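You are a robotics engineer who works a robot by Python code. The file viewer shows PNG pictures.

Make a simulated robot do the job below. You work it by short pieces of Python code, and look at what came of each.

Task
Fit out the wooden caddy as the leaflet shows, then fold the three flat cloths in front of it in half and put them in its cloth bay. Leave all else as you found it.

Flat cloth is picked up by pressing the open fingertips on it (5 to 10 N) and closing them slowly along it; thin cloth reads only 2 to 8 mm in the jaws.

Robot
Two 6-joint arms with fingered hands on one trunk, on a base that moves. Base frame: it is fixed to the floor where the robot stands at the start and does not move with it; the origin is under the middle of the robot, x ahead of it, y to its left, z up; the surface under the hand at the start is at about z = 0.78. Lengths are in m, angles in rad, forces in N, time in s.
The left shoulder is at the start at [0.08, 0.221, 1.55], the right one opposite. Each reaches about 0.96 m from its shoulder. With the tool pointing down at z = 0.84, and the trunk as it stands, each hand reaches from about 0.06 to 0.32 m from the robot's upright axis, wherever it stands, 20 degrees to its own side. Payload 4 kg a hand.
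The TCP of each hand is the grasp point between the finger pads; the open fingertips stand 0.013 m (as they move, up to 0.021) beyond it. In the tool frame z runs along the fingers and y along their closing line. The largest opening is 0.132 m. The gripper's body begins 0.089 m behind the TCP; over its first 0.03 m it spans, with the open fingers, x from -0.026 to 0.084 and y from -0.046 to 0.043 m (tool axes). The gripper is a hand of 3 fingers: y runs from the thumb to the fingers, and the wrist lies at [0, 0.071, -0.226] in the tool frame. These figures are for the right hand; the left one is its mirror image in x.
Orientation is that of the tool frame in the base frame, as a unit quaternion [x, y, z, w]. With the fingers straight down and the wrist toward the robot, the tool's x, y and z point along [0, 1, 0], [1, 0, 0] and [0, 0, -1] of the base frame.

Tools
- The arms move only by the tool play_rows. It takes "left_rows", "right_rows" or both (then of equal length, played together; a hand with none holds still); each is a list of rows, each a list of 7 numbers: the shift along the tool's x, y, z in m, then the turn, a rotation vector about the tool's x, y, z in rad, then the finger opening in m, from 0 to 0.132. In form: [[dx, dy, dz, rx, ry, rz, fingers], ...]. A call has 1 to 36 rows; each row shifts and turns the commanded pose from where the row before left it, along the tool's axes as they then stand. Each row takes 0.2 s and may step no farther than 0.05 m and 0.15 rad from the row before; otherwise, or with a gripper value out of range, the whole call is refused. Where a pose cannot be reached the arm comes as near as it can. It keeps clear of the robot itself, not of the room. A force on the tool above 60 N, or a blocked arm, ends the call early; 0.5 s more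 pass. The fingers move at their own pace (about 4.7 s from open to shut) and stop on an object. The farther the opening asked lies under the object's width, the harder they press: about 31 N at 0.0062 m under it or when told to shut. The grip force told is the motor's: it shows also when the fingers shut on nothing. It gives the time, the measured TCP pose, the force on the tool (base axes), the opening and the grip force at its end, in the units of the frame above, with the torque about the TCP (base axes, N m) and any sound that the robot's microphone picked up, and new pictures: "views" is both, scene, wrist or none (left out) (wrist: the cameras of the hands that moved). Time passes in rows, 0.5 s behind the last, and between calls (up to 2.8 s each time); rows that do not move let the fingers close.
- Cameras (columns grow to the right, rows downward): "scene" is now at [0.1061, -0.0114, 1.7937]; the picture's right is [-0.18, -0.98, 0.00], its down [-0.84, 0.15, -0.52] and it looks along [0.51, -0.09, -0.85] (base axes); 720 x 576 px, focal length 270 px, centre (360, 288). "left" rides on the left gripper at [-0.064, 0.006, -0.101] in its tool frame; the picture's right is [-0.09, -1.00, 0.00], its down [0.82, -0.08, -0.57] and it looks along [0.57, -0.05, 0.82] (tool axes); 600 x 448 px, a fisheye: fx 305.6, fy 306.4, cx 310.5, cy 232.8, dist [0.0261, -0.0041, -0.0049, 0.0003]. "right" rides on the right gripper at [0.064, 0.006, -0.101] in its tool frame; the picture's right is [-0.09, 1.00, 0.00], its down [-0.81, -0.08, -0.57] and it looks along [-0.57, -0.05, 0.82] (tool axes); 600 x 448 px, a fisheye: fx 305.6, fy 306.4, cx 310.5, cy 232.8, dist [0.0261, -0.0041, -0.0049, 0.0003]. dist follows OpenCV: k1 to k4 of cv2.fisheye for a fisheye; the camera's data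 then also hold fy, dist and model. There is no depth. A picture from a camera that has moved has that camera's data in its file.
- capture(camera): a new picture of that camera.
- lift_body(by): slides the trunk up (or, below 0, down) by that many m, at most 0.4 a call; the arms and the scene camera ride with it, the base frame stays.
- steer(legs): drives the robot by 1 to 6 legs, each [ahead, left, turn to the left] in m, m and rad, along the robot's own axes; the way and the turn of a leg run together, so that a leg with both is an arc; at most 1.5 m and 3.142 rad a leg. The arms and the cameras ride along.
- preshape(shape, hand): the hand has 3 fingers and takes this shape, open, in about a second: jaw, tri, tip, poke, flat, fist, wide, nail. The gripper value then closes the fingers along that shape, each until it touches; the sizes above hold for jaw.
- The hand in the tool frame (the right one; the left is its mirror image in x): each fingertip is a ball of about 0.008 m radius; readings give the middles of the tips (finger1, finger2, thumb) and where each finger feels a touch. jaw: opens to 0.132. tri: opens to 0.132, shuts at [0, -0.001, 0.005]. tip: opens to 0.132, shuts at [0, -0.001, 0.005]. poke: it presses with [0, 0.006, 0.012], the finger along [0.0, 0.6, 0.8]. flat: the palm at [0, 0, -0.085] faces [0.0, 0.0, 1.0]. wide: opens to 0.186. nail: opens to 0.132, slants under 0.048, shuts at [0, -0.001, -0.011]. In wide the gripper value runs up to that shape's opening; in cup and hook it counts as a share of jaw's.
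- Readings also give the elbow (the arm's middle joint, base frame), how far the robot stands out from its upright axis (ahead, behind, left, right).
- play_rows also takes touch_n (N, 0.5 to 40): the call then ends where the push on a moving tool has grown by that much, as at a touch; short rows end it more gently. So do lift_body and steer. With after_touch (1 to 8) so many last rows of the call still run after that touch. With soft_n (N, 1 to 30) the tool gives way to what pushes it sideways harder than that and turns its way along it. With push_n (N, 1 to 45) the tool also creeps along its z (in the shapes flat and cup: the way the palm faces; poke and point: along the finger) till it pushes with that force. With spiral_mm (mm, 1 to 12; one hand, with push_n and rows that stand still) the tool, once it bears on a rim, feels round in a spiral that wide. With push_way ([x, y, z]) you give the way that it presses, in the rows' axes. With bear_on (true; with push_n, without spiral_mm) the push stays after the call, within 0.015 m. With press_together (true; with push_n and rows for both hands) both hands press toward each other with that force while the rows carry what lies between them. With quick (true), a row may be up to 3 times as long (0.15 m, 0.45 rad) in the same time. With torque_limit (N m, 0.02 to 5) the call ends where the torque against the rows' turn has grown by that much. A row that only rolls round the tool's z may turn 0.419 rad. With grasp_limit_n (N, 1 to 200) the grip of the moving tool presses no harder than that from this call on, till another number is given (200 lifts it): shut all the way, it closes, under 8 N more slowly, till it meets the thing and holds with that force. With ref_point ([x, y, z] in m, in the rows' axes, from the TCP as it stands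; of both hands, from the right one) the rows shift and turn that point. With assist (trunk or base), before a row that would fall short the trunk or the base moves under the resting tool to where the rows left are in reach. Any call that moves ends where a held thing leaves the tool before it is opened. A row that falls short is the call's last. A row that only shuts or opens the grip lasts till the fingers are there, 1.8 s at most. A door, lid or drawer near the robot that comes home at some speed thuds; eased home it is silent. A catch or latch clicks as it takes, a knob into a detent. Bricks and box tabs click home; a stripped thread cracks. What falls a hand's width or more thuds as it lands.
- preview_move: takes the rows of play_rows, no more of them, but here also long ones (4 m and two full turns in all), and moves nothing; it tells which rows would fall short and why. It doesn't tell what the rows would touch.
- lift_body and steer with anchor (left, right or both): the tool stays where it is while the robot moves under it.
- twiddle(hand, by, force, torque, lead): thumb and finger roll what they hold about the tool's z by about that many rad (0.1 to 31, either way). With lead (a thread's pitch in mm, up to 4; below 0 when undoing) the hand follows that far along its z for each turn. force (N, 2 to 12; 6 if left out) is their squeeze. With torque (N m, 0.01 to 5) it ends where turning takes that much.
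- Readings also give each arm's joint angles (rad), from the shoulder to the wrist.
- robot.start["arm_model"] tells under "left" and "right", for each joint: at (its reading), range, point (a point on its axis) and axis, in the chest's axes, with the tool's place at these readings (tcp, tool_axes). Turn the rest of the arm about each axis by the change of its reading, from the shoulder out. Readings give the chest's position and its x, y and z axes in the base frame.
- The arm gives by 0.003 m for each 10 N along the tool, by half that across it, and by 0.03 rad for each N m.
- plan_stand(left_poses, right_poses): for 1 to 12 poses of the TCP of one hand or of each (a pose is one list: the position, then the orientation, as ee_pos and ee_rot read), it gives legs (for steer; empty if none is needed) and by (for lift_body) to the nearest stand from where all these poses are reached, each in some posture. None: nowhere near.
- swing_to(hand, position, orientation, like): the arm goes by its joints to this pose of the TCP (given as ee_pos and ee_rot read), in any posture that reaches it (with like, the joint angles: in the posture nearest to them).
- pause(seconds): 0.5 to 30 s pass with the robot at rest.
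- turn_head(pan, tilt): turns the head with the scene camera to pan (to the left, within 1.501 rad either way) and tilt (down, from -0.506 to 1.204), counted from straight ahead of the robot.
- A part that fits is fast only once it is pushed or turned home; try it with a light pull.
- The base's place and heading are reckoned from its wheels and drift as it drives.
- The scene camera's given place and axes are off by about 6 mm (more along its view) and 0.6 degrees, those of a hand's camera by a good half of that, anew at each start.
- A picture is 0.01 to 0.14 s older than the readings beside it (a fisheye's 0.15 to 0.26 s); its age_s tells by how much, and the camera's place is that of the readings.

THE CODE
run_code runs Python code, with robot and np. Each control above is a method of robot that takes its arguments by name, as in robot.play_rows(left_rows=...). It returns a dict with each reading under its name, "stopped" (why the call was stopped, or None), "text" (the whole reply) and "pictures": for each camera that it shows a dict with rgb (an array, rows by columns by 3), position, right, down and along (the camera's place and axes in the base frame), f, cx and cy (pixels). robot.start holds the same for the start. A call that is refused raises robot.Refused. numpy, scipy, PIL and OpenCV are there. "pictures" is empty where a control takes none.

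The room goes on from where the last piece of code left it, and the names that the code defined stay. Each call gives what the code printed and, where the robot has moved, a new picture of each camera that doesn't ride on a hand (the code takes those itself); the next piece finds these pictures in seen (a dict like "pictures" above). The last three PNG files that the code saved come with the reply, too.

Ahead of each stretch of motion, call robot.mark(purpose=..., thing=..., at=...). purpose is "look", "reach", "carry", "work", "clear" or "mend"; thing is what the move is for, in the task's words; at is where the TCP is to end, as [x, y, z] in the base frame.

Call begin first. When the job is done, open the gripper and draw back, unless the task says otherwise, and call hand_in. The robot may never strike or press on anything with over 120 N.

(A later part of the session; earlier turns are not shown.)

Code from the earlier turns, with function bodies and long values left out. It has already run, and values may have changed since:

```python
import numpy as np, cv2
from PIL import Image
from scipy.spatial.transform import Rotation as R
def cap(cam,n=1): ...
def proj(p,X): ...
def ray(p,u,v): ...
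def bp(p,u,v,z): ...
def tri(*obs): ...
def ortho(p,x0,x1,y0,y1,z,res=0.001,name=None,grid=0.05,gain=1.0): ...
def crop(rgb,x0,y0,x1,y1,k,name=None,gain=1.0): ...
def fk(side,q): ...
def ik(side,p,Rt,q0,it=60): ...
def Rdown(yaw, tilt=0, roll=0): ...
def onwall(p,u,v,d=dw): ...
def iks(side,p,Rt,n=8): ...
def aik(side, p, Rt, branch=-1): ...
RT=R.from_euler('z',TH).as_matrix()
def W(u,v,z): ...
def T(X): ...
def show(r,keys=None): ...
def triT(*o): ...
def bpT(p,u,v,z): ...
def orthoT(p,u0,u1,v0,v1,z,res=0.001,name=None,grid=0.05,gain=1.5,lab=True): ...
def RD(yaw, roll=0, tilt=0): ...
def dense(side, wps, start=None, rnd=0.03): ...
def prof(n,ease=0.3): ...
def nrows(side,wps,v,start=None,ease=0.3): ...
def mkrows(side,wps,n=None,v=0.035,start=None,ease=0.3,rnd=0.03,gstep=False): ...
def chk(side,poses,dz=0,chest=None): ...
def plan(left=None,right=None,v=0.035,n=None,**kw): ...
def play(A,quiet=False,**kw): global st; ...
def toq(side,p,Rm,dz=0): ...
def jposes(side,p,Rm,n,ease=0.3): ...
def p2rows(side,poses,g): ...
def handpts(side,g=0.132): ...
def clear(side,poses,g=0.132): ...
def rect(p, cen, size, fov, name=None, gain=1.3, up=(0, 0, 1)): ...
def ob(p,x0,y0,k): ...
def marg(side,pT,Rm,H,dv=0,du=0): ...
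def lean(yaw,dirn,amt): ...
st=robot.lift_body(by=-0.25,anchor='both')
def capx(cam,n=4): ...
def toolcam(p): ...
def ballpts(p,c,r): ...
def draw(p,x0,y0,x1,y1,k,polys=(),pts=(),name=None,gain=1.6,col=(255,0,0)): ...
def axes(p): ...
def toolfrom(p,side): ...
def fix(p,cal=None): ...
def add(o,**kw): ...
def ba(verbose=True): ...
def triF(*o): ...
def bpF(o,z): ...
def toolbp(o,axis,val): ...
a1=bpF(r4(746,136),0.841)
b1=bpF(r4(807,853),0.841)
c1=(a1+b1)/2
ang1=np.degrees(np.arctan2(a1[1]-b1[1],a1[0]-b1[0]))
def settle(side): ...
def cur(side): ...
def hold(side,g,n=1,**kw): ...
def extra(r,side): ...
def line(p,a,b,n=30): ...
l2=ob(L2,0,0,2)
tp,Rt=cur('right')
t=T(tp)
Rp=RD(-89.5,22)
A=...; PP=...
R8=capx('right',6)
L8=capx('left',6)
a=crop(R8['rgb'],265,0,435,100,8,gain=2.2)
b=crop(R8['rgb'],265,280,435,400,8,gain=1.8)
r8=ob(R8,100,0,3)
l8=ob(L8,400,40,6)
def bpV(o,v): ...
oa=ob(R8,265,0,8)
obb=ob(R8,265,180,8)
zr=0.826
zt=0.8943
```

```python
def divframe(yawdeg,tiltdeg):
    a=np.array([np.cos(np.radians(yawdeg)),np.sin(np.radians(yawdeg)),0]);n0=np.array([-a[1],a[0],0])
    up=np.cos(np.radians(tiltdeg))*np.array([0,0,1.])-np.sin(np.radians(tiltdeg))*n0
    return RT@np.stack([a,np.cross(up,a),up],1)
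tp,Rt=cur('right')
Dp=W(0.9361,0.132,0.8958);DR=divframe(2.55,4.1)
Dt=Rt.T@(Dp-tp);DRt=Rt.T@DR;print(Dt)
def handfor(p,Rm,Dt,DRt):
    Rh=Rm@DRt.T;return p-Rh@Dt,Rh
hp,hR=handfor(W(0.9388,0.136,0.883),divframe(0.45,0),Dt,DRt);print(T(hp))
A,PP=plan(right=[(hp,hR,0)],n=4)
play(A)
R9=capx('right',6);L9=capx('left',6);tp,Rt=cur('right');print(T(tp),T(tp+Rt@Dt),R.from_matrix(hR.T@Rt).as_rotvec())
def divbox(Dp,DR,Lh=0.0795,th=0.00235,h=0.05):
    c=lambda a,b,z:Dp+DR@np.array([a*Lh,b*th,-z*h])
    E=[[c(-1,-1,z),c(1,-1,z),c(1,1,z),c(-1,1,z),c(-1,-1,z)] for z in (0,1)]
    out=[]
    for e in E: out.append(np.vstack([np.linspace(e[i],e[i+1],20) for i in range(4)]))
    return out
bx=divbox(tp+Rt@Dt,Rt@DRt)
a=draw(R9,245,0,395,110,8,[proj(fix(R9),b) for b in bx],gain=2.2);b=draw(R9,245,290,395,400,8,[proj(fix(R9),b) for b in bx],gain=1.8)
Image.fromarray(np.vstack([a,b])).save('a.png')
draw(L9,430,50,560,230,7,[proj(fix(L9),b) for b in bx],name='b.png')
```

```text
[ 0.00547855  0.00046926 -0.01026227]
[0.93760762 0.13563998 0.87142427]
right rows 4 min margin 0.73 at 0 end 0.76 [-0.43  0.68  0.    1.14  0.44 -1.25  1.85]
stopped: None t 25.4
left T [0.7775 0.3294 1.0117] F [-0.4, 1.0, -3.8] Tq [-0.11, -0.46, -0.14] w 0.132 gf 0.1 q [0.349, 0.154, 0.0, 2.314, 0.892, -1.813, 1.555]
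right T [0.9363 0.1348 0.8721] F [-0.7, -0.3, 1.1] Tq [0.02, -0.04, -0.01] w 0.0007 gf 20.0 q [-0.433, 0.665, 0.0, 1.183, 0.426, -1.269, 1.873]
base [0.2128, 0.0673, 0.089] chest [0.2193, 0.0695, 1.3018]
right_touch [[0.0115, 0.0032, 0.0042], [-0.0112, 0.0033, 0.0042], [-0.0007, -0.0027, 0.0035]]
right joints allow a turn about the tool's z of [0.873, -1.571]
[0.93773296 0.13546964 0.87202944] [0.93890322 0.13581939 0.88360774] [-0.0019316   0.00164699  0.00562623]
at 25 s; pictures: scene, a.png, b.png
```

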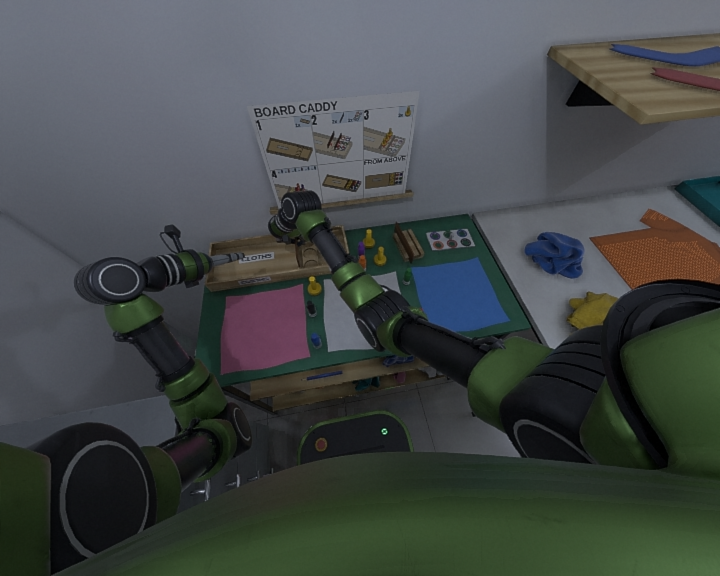

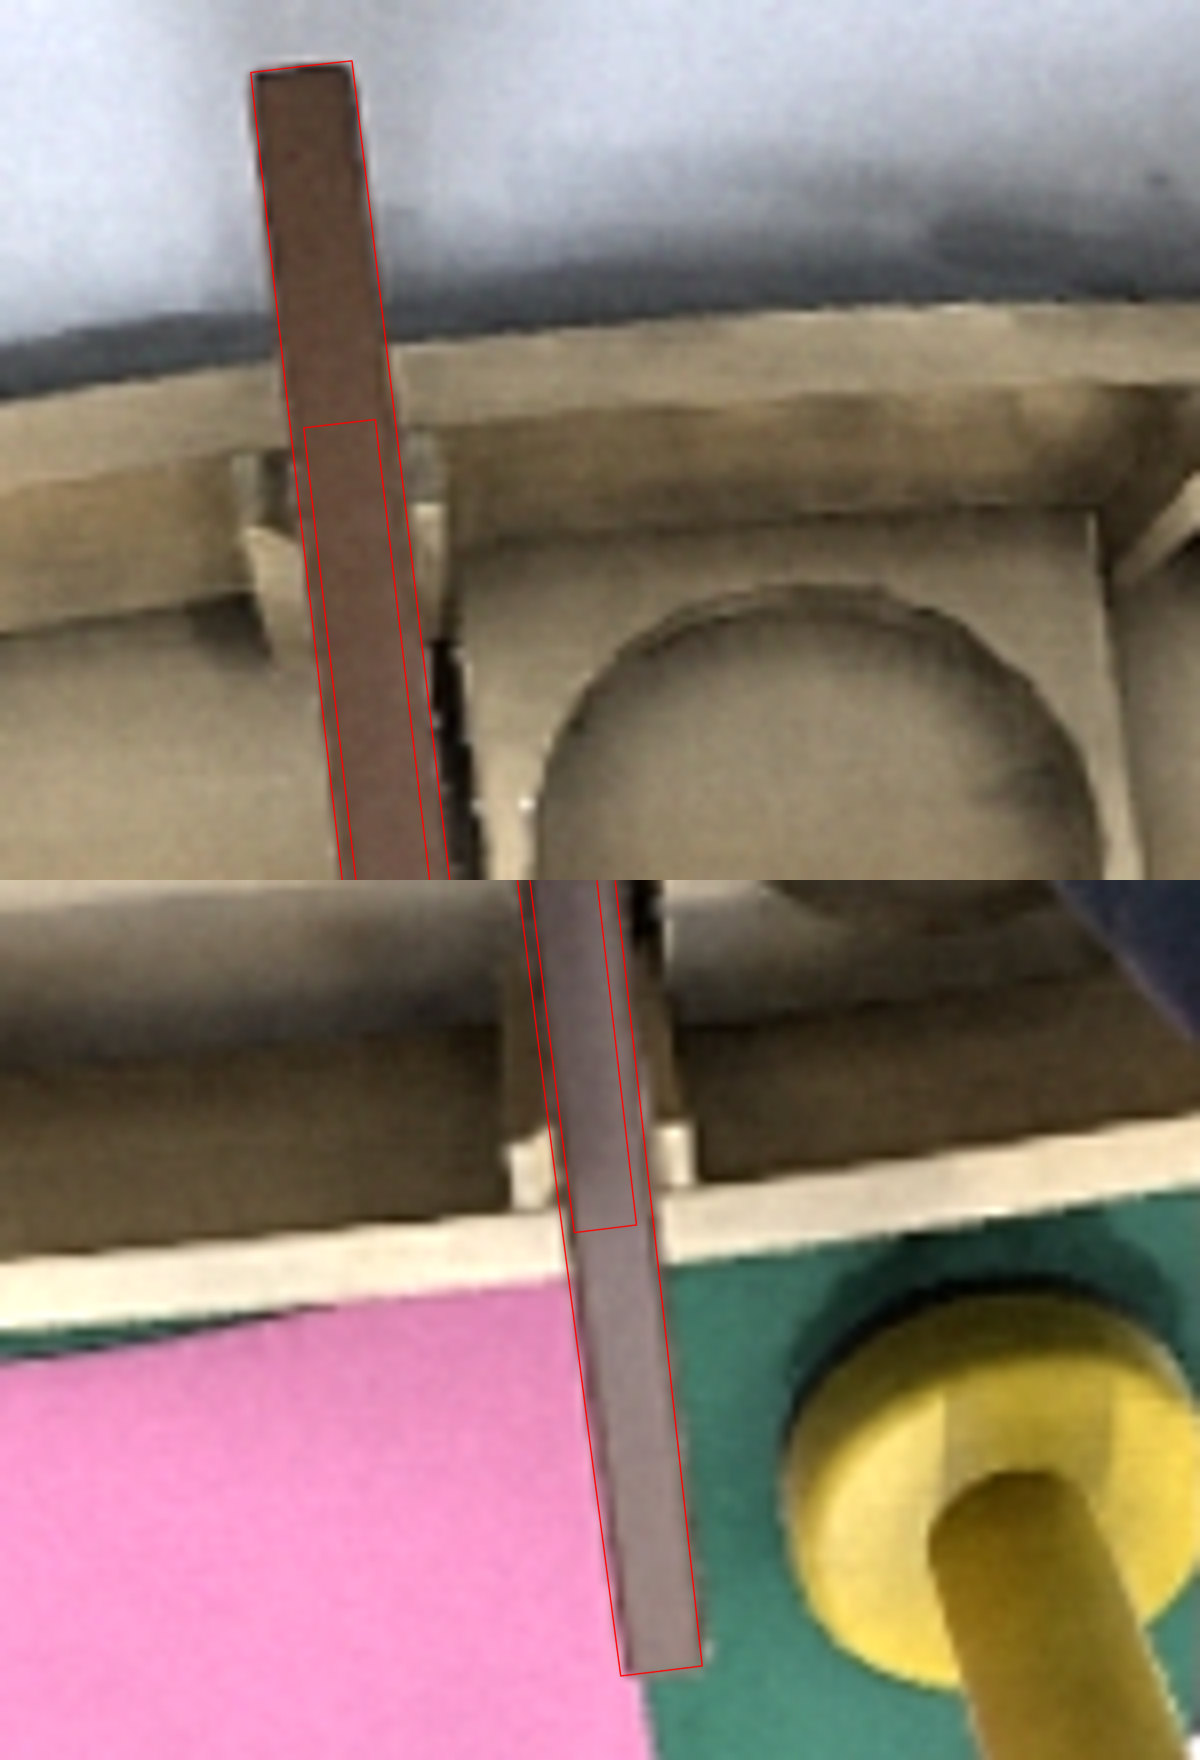

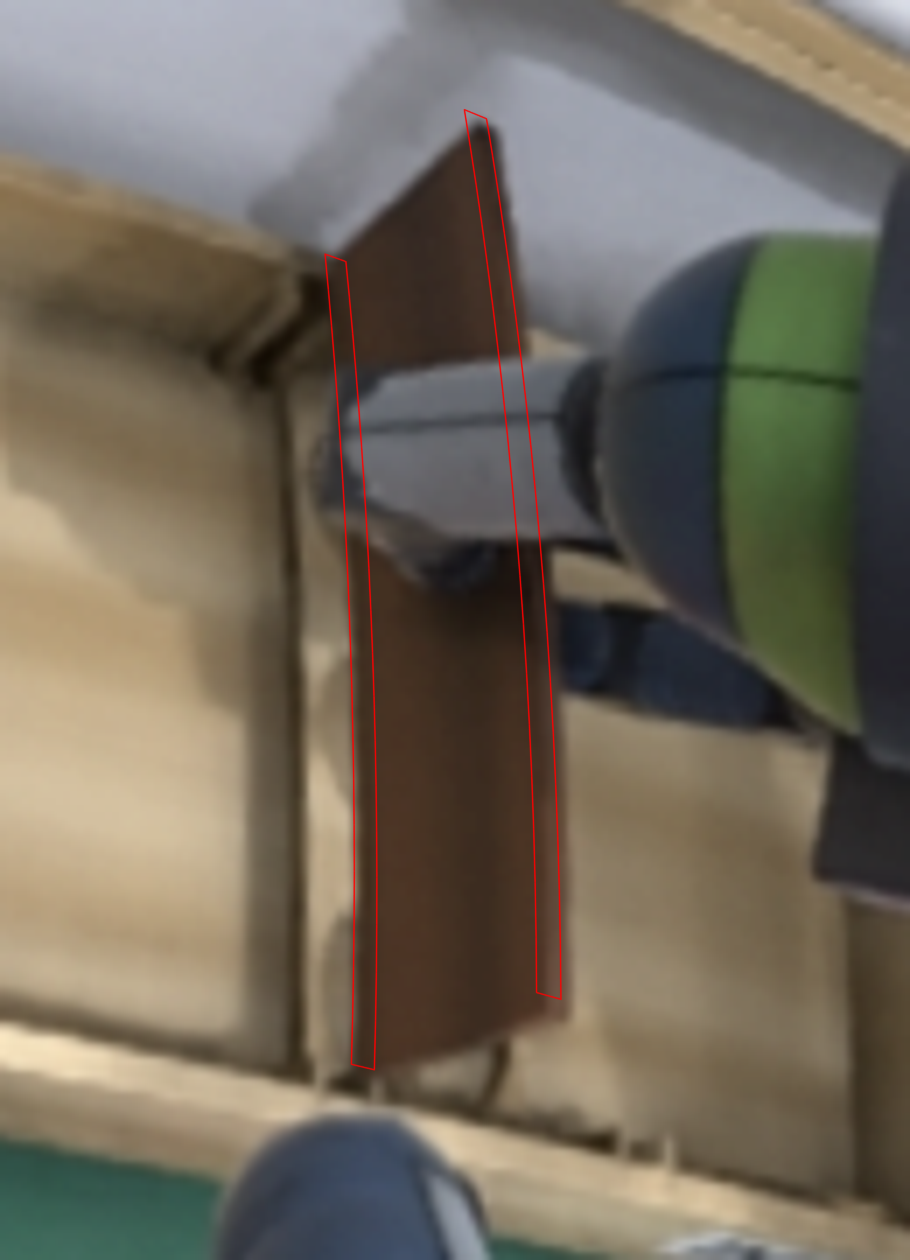

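```python
def tocrop(uv,x0,y0,k): return ((np.array(uv)+0.5-[x0,y0])*k).round()
print([tocrop(proj(fix(L9),W(*p)),430,50,7) for p in [(0.8575,0.1415,0.826),(0.8575,0.129,0.826),(1.02,0.1425,0.826)]])
tp,Rt=cur('right')
def lin(side,target,Rm,g,step):
    p0,R0_=cur(side);n=max(1,int(np.ceil(np.linalg.norm(target-p0)/step)))
    return {side+'_rows':mkrows(side,[(target,Rm,g)],n=n,ease=1e-6,start=(p0,R0_))[0]}
tg=hp.copy();tg[2]=0.822
robot.mark(purpose='carry',thing='first divider',at=tg.tolist())
play(lin('right',tg,hR,0,0.004),touch_n=5);extra(st,'right')
R10=capx('right',4);L10=capx('left',4);tp,Rt=cur('right');print(T(tp),T(tp+Rt@Dt))
bx=divbox(tp+Rt@Dt,Rt@DRt)
a=draw(R10,200,0,450,448,2.8,[proj(fix(R10),b) for b in bx],gain=2);b=draw(L10,430,50,560,229.2,7,[proj(fix(L10),b) for b in bx])
Image.fromarray(a).save('a.png');Image.fromarray(b).save('b.png')
```

```text
[array([ 309., 1081.]), array([ 370., 1095.]), array([286., 262.])]
stopped: stopped in row 13 (right hand): the force on the tool changed by as much as was asked; the commanded pose now lies on the row's line, as far along as the tool got t 28.5
left T [0.7778 0.3292 1.0114] F [-0.6, -0.5, -3.6] Tq [0.08, -0.48, 0.03] w 0.132 gf 0.0 q [0.347, 0.155, 0.0, 2.313, 0.892, -1.813, 1.555]
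right T [0.9361 0.1353 0.8334] F [-1.0, -0.7, 2.6] Tq [-0.04, -0.05, -0.03] w 0.0004 gf 19.9 q [-0.433, 0.653, 0.0, 1.093, 0.445, -1.18, 1.819]
base [0.2128, 0.0673, 0.089] chest [0.2194, 0.0694, 1.3017]
right_touch [[0.0122, 0.003, 0.0043], [-0.0105, 0.0034, 0.0042], [-0.0001, -0.0019, 0.0035]]
right joints allow a turn about the tool's z of [0.873, -1.222]
stopped in row 13 (right hand) the force on the tool changed by as much as was asked; the commanded pose now lies on the row's line, as far along as the tool got
['right_touch: [[0.0122, 0.003, 0.0043], [-0.0105, 0.0034, 0.0042], [-0.0001, -0.0019, 0.0035]]', "right joints allow a turn about the tool's z of: [0.873, -1.222]"] [[0.0119, 0.0079, 0.0053], [-0.0127, 0.008, 0.0059], [0.0005, -0.0084, 0.0039]]
[0.93744158 0.13583754 0.83334968] [0.93861675 0.13622393 0.84492631]
at 29 s; pictures: scene, a.png, b.png
```

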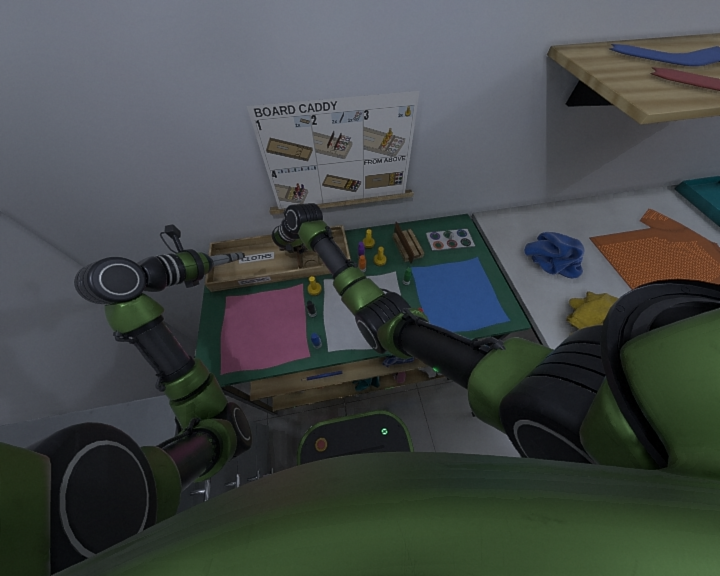

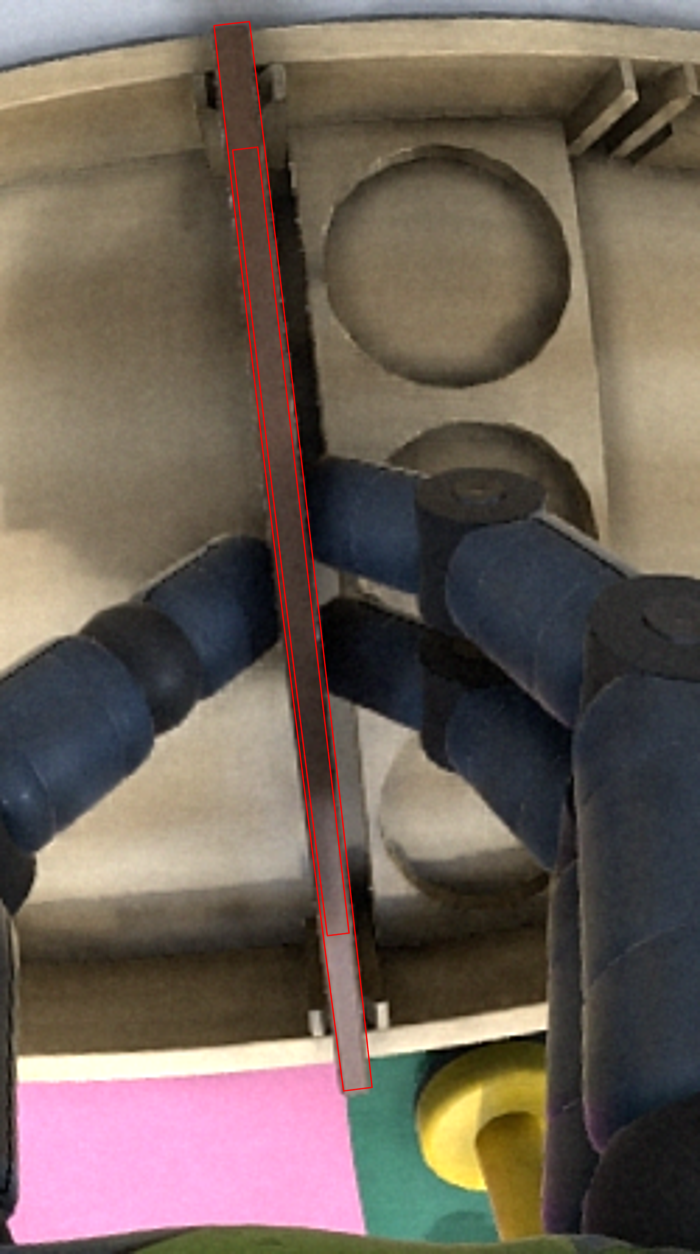

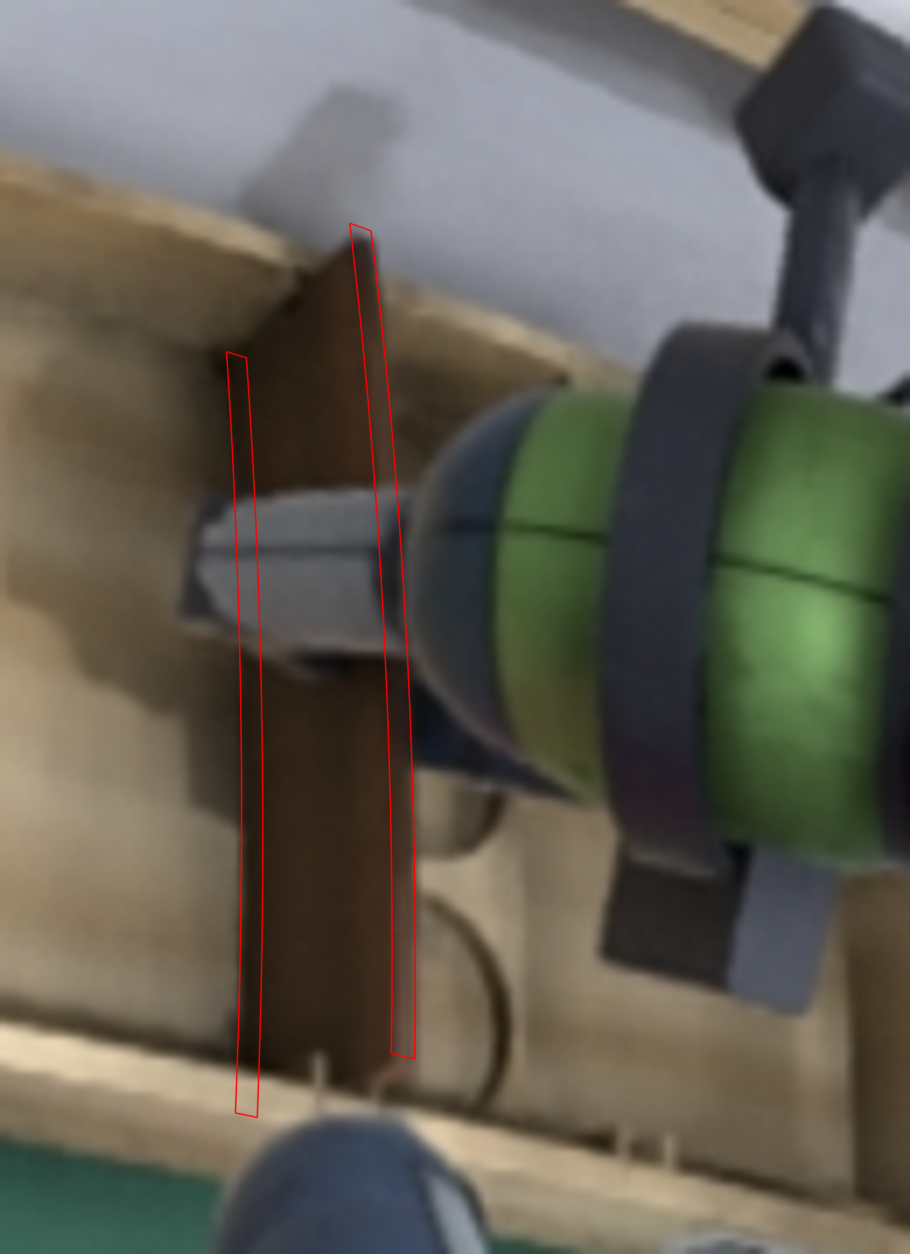

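```python
print(triF(r8(243,457),l2(809,226)),triF(r8(256,577),l2(806,266)))
tp,Rt=cur('right');z0=tp[2]
robot.mark(purpose='work',thing='first divider (press home)',at=tp.tolist())
play({'right_rows':[[0,0,0,0,0,0,0]]*4},push_n=8,push_way=(Rt.T@[0,0,-1.]).tolist());extra(st,'right')
print(T(cur('right')[0]),z0)
```

```text
(array([0.9719, 0.2258, 0.7949]), [[1.0, 1.0], [-0.3, -0.8]]) (array([0.9423, 0.2262, 0.7941]), [[0.9, 0.8], [-0.3, -0.6]])
stopped: None t 29.5
left T [0.777  0.3291 1.0119] F [-0.5, 0.0, -2.9] Tq [0.02, -0.38, -0.03] w 0.132 gf 0.2 q [0.349, 0.154, 0.0, 2.313, 0.892, -1.813, 1.555]
right T [0.936  0.1354 0.8331] F [-0.9, -1.2, 7.8] Tq [-0.02, -0.07, -0.02] w 0.0004 gf 20.5 q [-0.433, 0.653, 0.0, 1.089, 0.445, -1.175, 1.815]
base [0.2128, 0.0673, 0.089] chest [0.2184, 0.0691, 1.3019]
left_mean force [-0.54, -0.07, -3.09]
right_mean force [-0.69, -0.81, 5.29]
right_touch [[0.0122, 0.0037, 0.0048], [-0.0108, 0.0034, 0.0052], [-0.0002, -0.0023, 0.0034]]
right joints allow a turn about the tool's z of [0.873, -1.222]
['right_mean force: [-0.69, -0.81, 5.29]', 'right_touch: [[0.0122, 0.0037, 0.0048], [-0.0108, 0.0034, 0.0052], [-0.0002, -0.0023, 0.0034]]', "right joints allow a turn about the tool's z of: [0.873, -1.222]"] [[0.0119, 0.0079, 0.0053], [-0.0127, 0.008, 0.0059], [0.0005, -0.0084, 0.0039]]
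[0.93745814 0.13576987 0.83308779] 0.8333496770828088
at 30 s; pictures: scene
```

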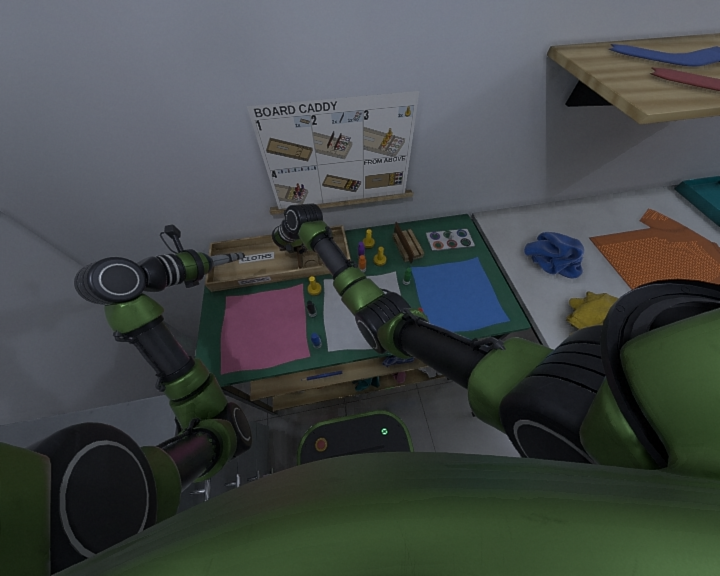

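```python
tp,Rt=cur('right');t=T(tp)
robot.mark(purpose='clear',thing='first divider',at=(tp+[0,0,0.06]).tolist())
g=W(c1[0]-0.001,c1[1]-0.0003,0.831);Rg=RD(-90+ang1,22)
rows,poses=mkrows('right',[(tp+[0,0,0.04],Rt,0.022),(W(0.925,0.10,0.90),Rt,0.022),(W(0.9155,-0.2314,0.90),Rg,0.022),(g+[0,0,0.015],Rg,0.022)],v=0.035,rnd=0.035)
for r_ in rows:r_[6]=0.022
print(np.array([T(p) for p,_ in poses]).round(3),chk('right',poses)[0].min())
play({'right_rows':[[0,0,0,0,0,0,0.022]]},quiet=True)
robot.mark(purpose='reach',thing='second divider',at=g.tolist())
rows,poses=mkrows('right',[(tp+[0,0,0.04],Rt,0.022),(W(0.925,0.10,0.90),Rt,0.022),(W(0.9155,-0.2314,0.90),Rg,0.022),(g+[0,0,0.026],Rg,0.022)],v=0.035,rnd=0.03)
play({'right_rows':rows})
R11=capx('right',4);print(T(cur('right')[0]))
draw(R11,0,0,600,448,2.5,[line(R11,a1,b1)],name='a.png',gain=1.8)
```

```text
[[ 0.937  0.136  0.841]
 [ 0.937  0.136  0.855]
 [ 0.936  0.131  0.873]
 [ 0.93   0.113  0.89 ]
 [ 0.925  0.084  0.9  ]
 [ 0.924  0.051  0.9  ]
 [ 0.923  0.017  0.9  ]
 [ 0.922 -0.016  0.9  ]
 [ 0.921 -0.049  0.9  ]
 [ 0.92  -0.083  0.9  ]
 [ 0.919 -0.116  0.9  ]
 [ 0.918 -0.15   0.9  ]
 [ 0.917 -0.183  0.9  ]
 [ 0.916 -0.215  0.899]
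 [ 0.916 -0.229  0.887]
 [ 0.915 -0.231  0.868]
 [ 0.915 -0.231  0.854]
 [ 0.915 -0.231  0.846]] 0.19
stopped: None t 36.7
left T [0.7775 0.3283 1.012 ] F [-0.2, -0.1, -2.8] Tq [0.03, -0.34, -0.02] w 0.132 gf 0.1 q [0.349, 0.154, 0.0, 2.314, 0.892, -1.813, 1.555]
right T [ 0.9142 -0.233   0.8528] F [-0.9, -0.1, 0.9] Tq [-0.02, -0.11, -0.06] w 0.022 gf 0.1 q [0.262, 0.515, 0.0, 1.37, 0.801, -1.772, 1.26]
base [0.2128, 0.0673, 0.089] chest [0.2193, 0.0681, 1.3018]
right joints allow a turn about the tool's z of [1.571, -0.349]
[ 0.91556385 -0.23254109  0.85283481]
at 37 s; pictures: scene, a.png
```

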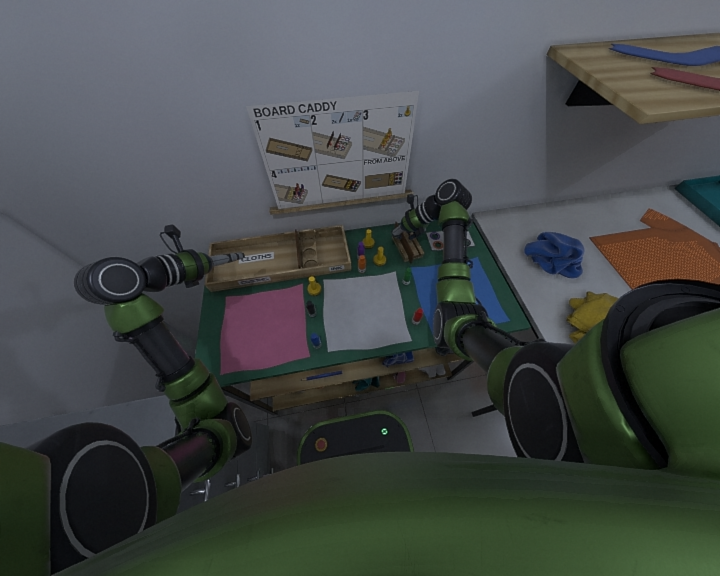

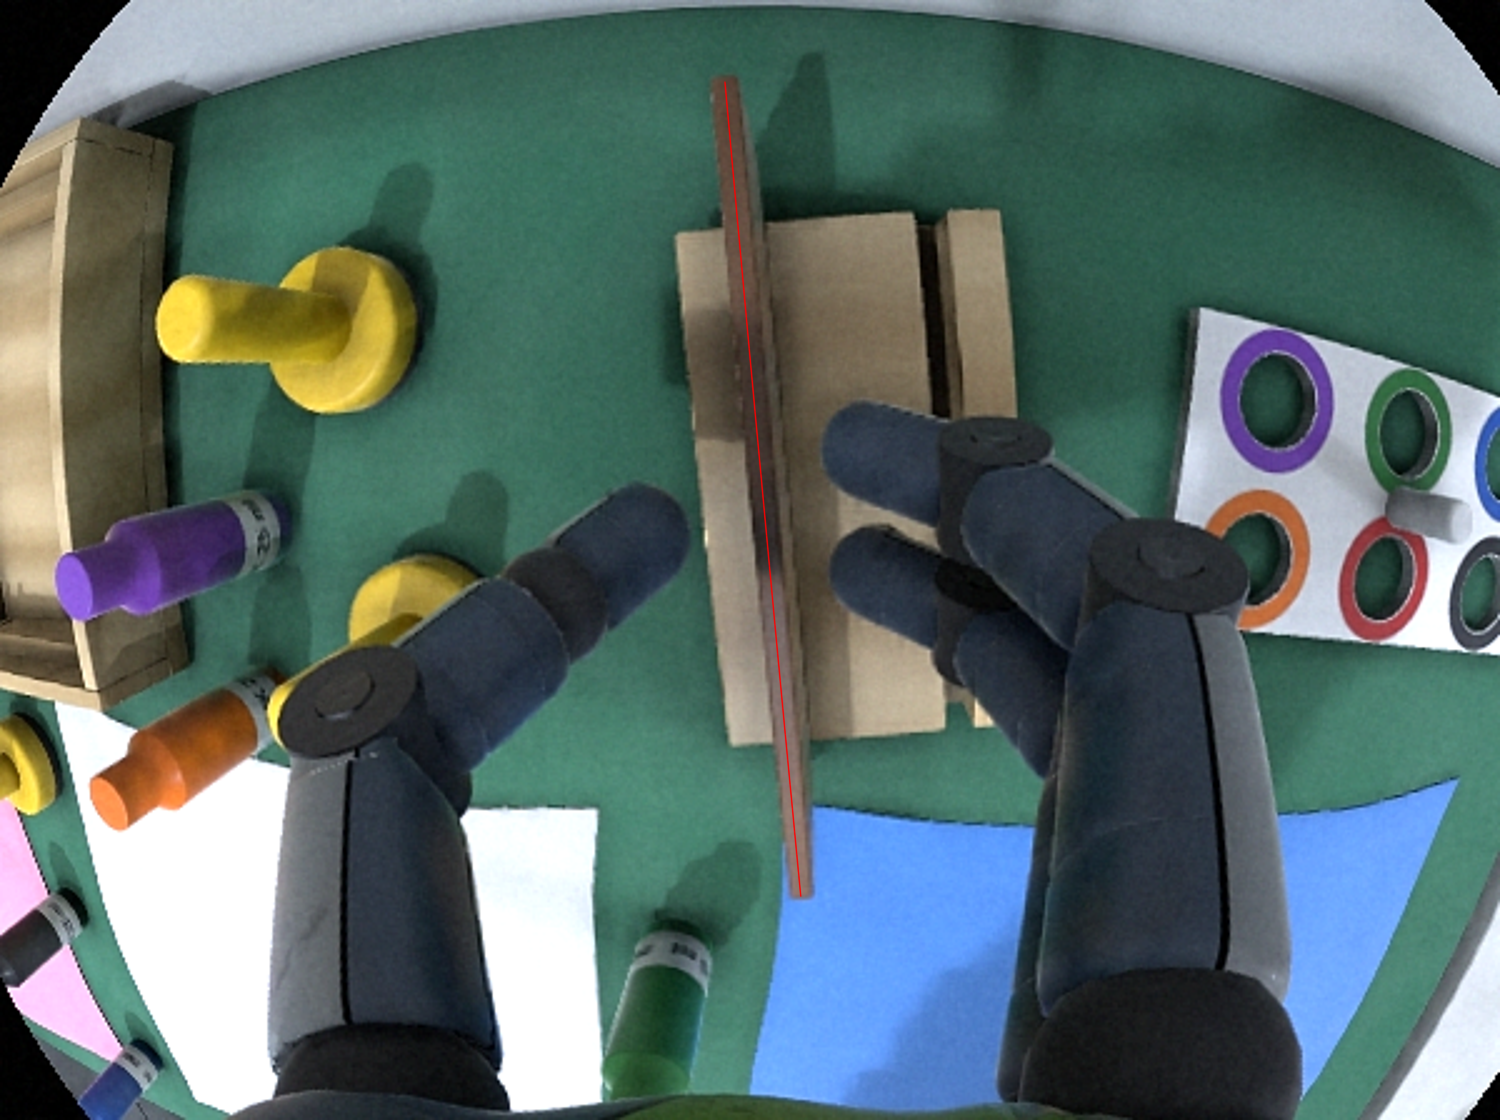

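```python
r10=ob(R10,200,0,2.8);print(bpF(r10(627,62),0.826),bpF(r10(690,66),0.826),bpF(r10(317,1033),0.826),bpF(r10(383,1028),0.826),bpF(r10(201,76),0.826),bpF(r10(277,66),0.826))
g=W(c1[0]-0.001,c1[1]-0.0003,0.831)
rows,_=mkrows('right',[(g,Rg,0.022)],n=3)
play({'right_rows':rows},quiet=True)
hold('right',0.0,1);extra(st,'right');print(T(cur('right')[0]))
R12=capx('right',3)
tp,Rt=cur('right');t=T(tp)
hp,hR=handfor(W(0.9388,0.0683,0.887),divframe(0.45,0),Dt,DRt);h=T(hp)
A,PP=plan(right=[(tp+[0,0,0.045],Rt,0),(W(0.912,t[1]+0.01,0.925),Rt,0),(W(0.912,0.035,0.925),hR,0),(hp+[0,0,0.012],hR,0),(hp,hR,0)],v=0.03,rnd=0.03)
robot.mark(purpose='carry',thing='second divider',at=W(h[0],h[1],0.833).tolist())
if 'right_touch' in st and len(st['right_touch'])==3:
    play(A);extra(st,'right')
R13=capx('right',6);L13=capx('left',6);tp,Rt=cur('right');print(T(tp),T(tp+Rt@Dt),R.from_matrix(hR.T@Rt).as_rotvec())
bx=divbox(tp+Rt@Dt,Rt@DRt)
a=draw(R13,245,0,395,110,8,[proj(fix(R13),b) for b in bx],gain=2.2);b=draw(R13,245,290,395,400,8,[proj(fix(R13),b) for b in bx],gain=1.8)
Image.fromarray(np.vstack([a,b])).save('a.png')
draw(L13,450,60,580,240,7,[proj(fix(L13),b) for b in bx],name='b.png')
```

```text
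[1.0203 0.0737 0.826 ] [1.0207 0.0619 0.826 ] [0.8572 0.1413 0.826 ] [0.8566 0.1292 0.826 ] [1.0196 0.1425 0.826 ] [1.02   0.1308 0.826 ]
stopped: None t 39.5
left T [0.7775 0.3282 1.0121] F [0.0, -0.3, -2.8] Tq [0.05, -0.3, 0.0] w 0.132 gf 0.2 q [0.349, 0.154, 0.0, 2.314, 0.892, -1.813, 1.555]
right T [ 0.9143 -0.2311  0.8308] F [-0.6, -0.9, 1.4] Tq [0.0, -0.05, -0.03] w 0.0031 gf 20.3 q [0.258, 0.499, 0.0, 1.33, 0.794, -1.73, 1.21]
base [0.2128, 0.0673, 0.089] chest [0.2193, 0.068, 1.3018]
left_mean force [-0.11, -0.21, -2.78]
right_mean force [-0.76, -0.38, 1.38]
right_touch [[0.0105, 0.0023, 0.0049], [-0.0122, 0.0018, 0.004], [-0.0002, -0.0032, 0.0024]]
right joints allow a turn about the tool's z of [1.745, -0.524]
['right_mean force: [-0.76, -0.38, 1.38]', 'right_touch: [[0.0105, 0.0023, 0.0049], [-0.0122, 0.0018, 0.004], [-0.0002, -0.0032, 0.0024]]', "right joints allow a turn about the tool's z of: [1.745, -0.524]"] [[0.0126, 0.0069, 0.005], [-0.012, 0.0075, 0.0037], [-0.0003, -0.0082, 0.0025]]
[ 0.91567938 -0.23057627  0.83074686]
right rows 18 min margin 0.15 at 4 end 0.65 [-0.33  0.61  0.    1.29  0.48 -1.36  1.79]
stopped: None t 44.7
left T [0.7774 0.3291 1.0118] F [-0.3, -0.1, -2.9] Tq [0.02, -0.35, -0.02] w 0.132 gf 0.0 q [0.349, 0.154, 0.0, 2.314, 0.892, -1.813, 1.555]
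right T [0.9348 0.0674 0.8743] F [-1.0, -0.2, 0.8] Tq [0.01, -0.1, -0.01] w 0.0035 gf 20.0 q [-0.326, 0.588, 0.0, 1.323, 0.476, -1.375, 1.799]
base [0.2128, 0.0673, 0.089] chest [0.2192, 0.0692, 1.3018]
right_touch [[0.0113, 0.0016, 0.0056], [-0.0123, 0.0021, 0.0038], [0.0002, -0.0025, 0.0027]]
right joints allow a turn about the tool's z of [1.047, -1.571]
['right_touch: [[0.0113, 0.0016, 0.0056], [-0.0123, 0.0021, 0.0038], [0.0002, -0.0025, 0.0027]]', "right joints allow a turn about the tool's z of: [1.047, -1.571]"] [[0.0126, 0.0069, 0.005], [-0.0118, 0.0083, 0.0053], [-0.0003, -0.0082, 0.0025]]
[0.93611362 0.06784831 0.87425975] [0.93729378 0.06823831 0.88583576] [-0.00092517  0.00123382 -0.00367169]
at 45 s; pictures: scene, a.png, b.png
```

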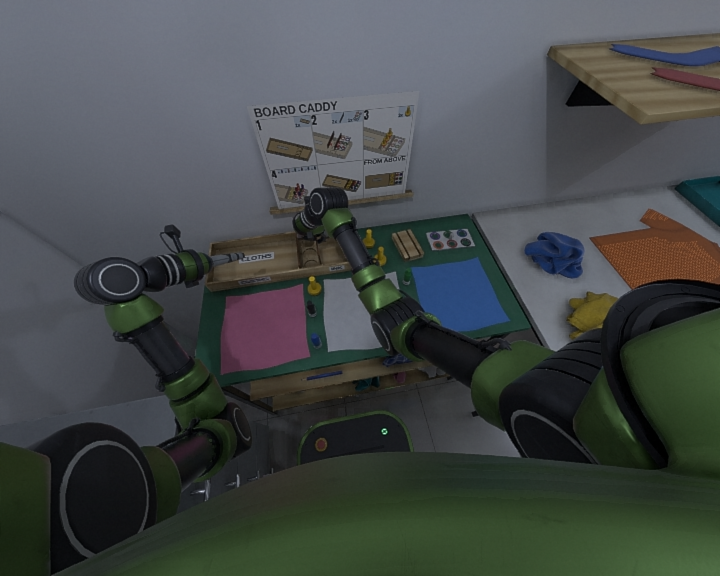

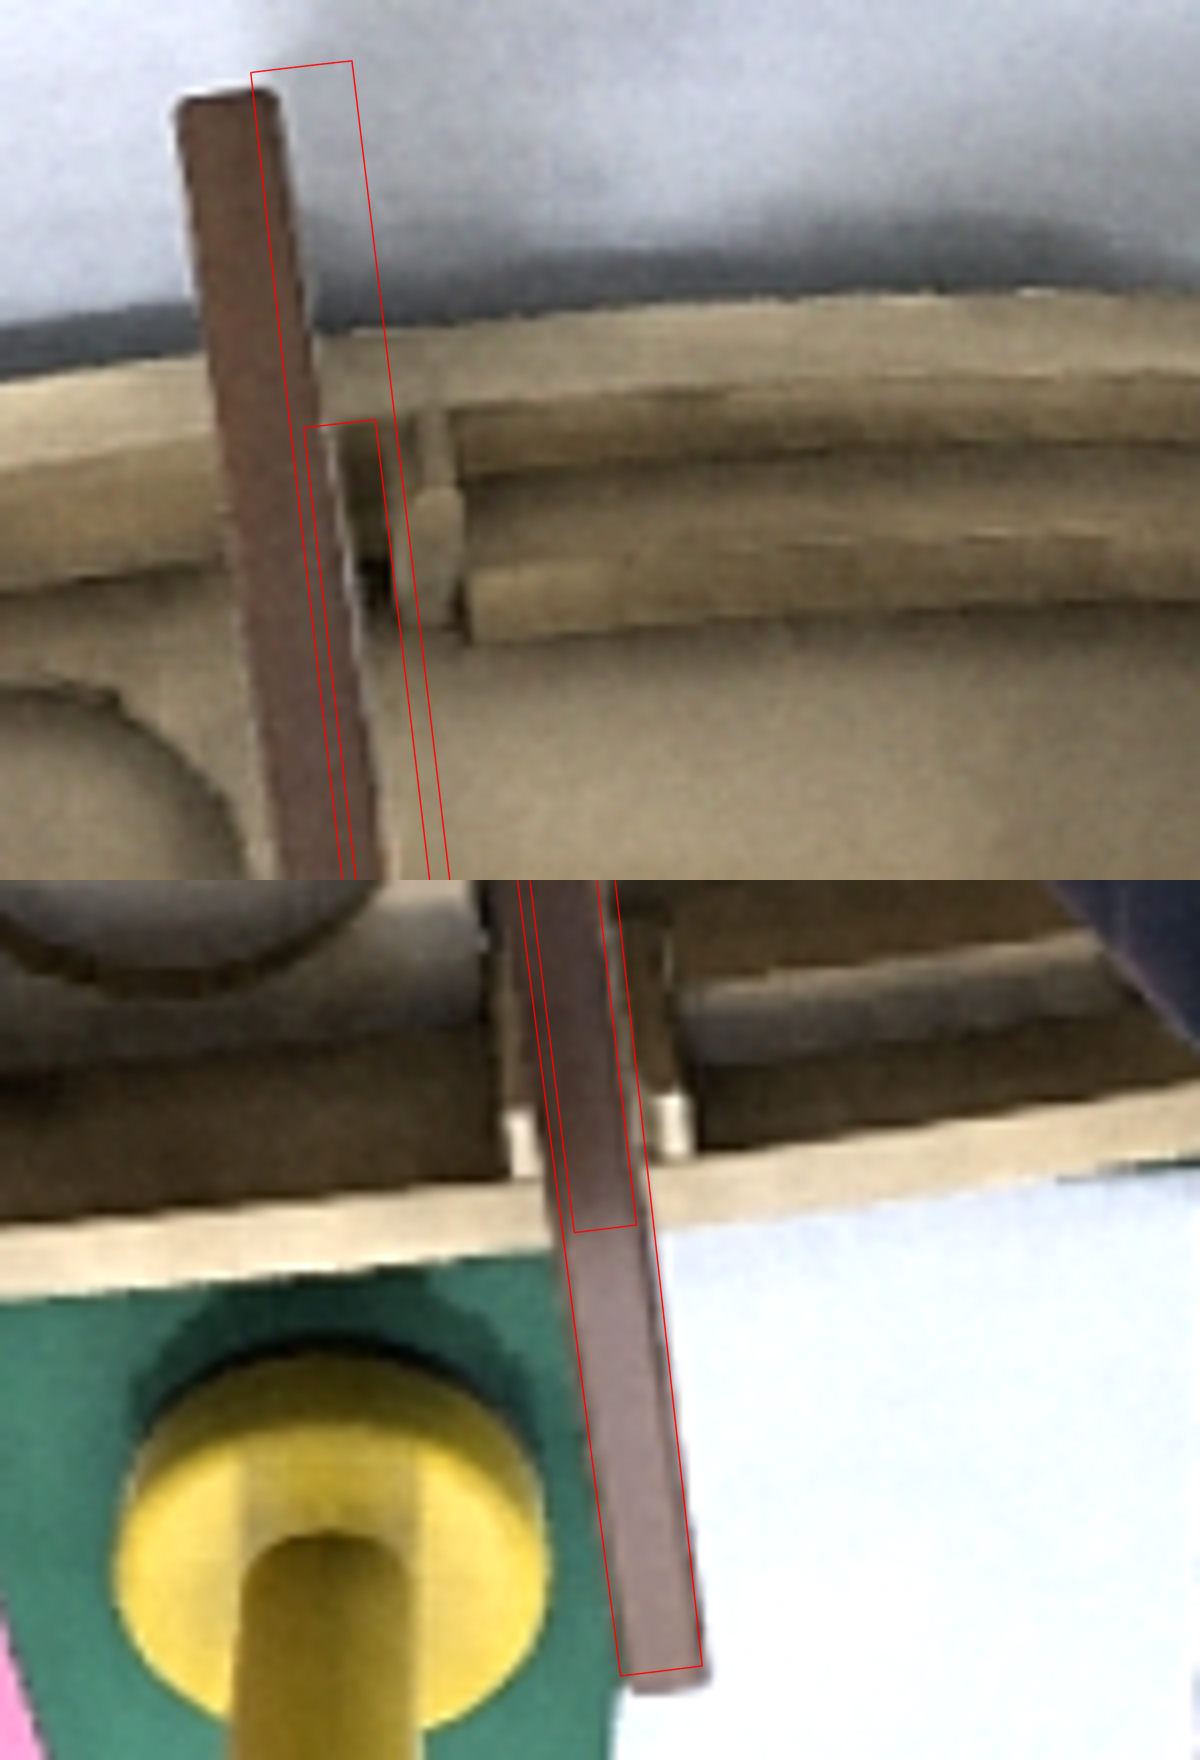

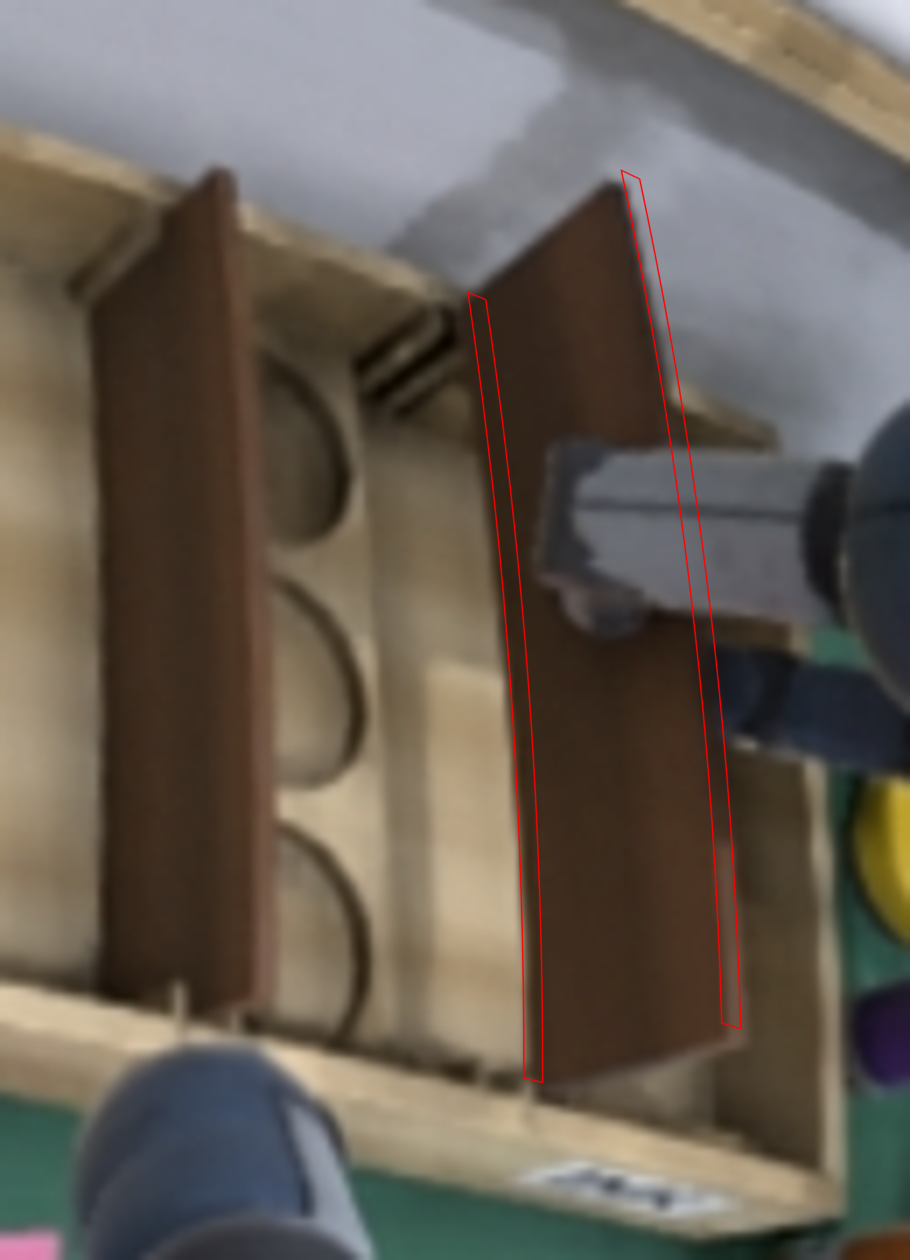

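```python
oa=ob(R13,245,0,8);obb=ob(R13,245,180,8)
tp,Rt=cur('right');zt=T(tp+Rt@Dt)[2]
f=(bpF(oa(176,101),zt)+bpF(oa(277,87),zt))/2;nn=(bpF(obb(628,1695),zt)+bpF(obb(711,1684),zt))/2
cc=(f+nn)/2;yw=np.degrees(np.arctan2(f[1]-nn[1],f[0]-nn[0]));print(f,nn,cc,yw,np.linalg.norm(f-nn))
print('ribs near',bpF(obb(525,1178),0.826),bpF(obb(680,1157),0.826),'far',bpF(oa(430,411),0.826))
Dt2=Rt.T@(W(*cc)-tp);DRt2=Rt.T@divframe(yw,0.0)
hp,hR=handfor(W(0.9387,0.0674,0.881),divframe(0.45,0),Dt2,DRt2);print(T(hp))
A,PP=plan(right=[(hp,hR,0)],n=3);play(A,quiet=True)
R14=capx('right',4);tp,Rt=cur('right');print(T(tp),T(tp+Rt@Dt2),R.from_matrix(hR.T@Rt).as_rotvec())
bx=divbox(tp+Rt@Dt2,Rt@DRt2)
a=draw(R14,245,0,395,80,7,[proj(fix(R14),b) for b in bx],gain=2.2);b=draw(R14,245,300,395,400,7,[proj(fix(R14),b) for b in bx],gain=1.8)
Image.fromarray(np.vstack([a,b])).save('a.png')
```

```text
[1.01575 0.07265 0.8858 ] [0.85625 0.067   0.8858 ] [0.936    0.069825 0.8858  ] 2.028751435837772 0.1596000391603964
ribs near [0.8573 0.073  0.826 ] [0.8576 0.0607 0.826 ] far [1.0209 0.0626 0.826 ]
[0.93875912 0.06542093 0.86945975]
right rows 3 min margin 0.66 at 0 end 0.67 [-0.32  0.6   0.    1.28  0.47 -1.33  1.81]
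[0.93930642 0.06570608 0.87000682] [0.93926873 0.06770414 0.88154389] [-0.00119195 -0.00186371 -0.0016898 ]
at 46 s; pictures: scene, a.png
```

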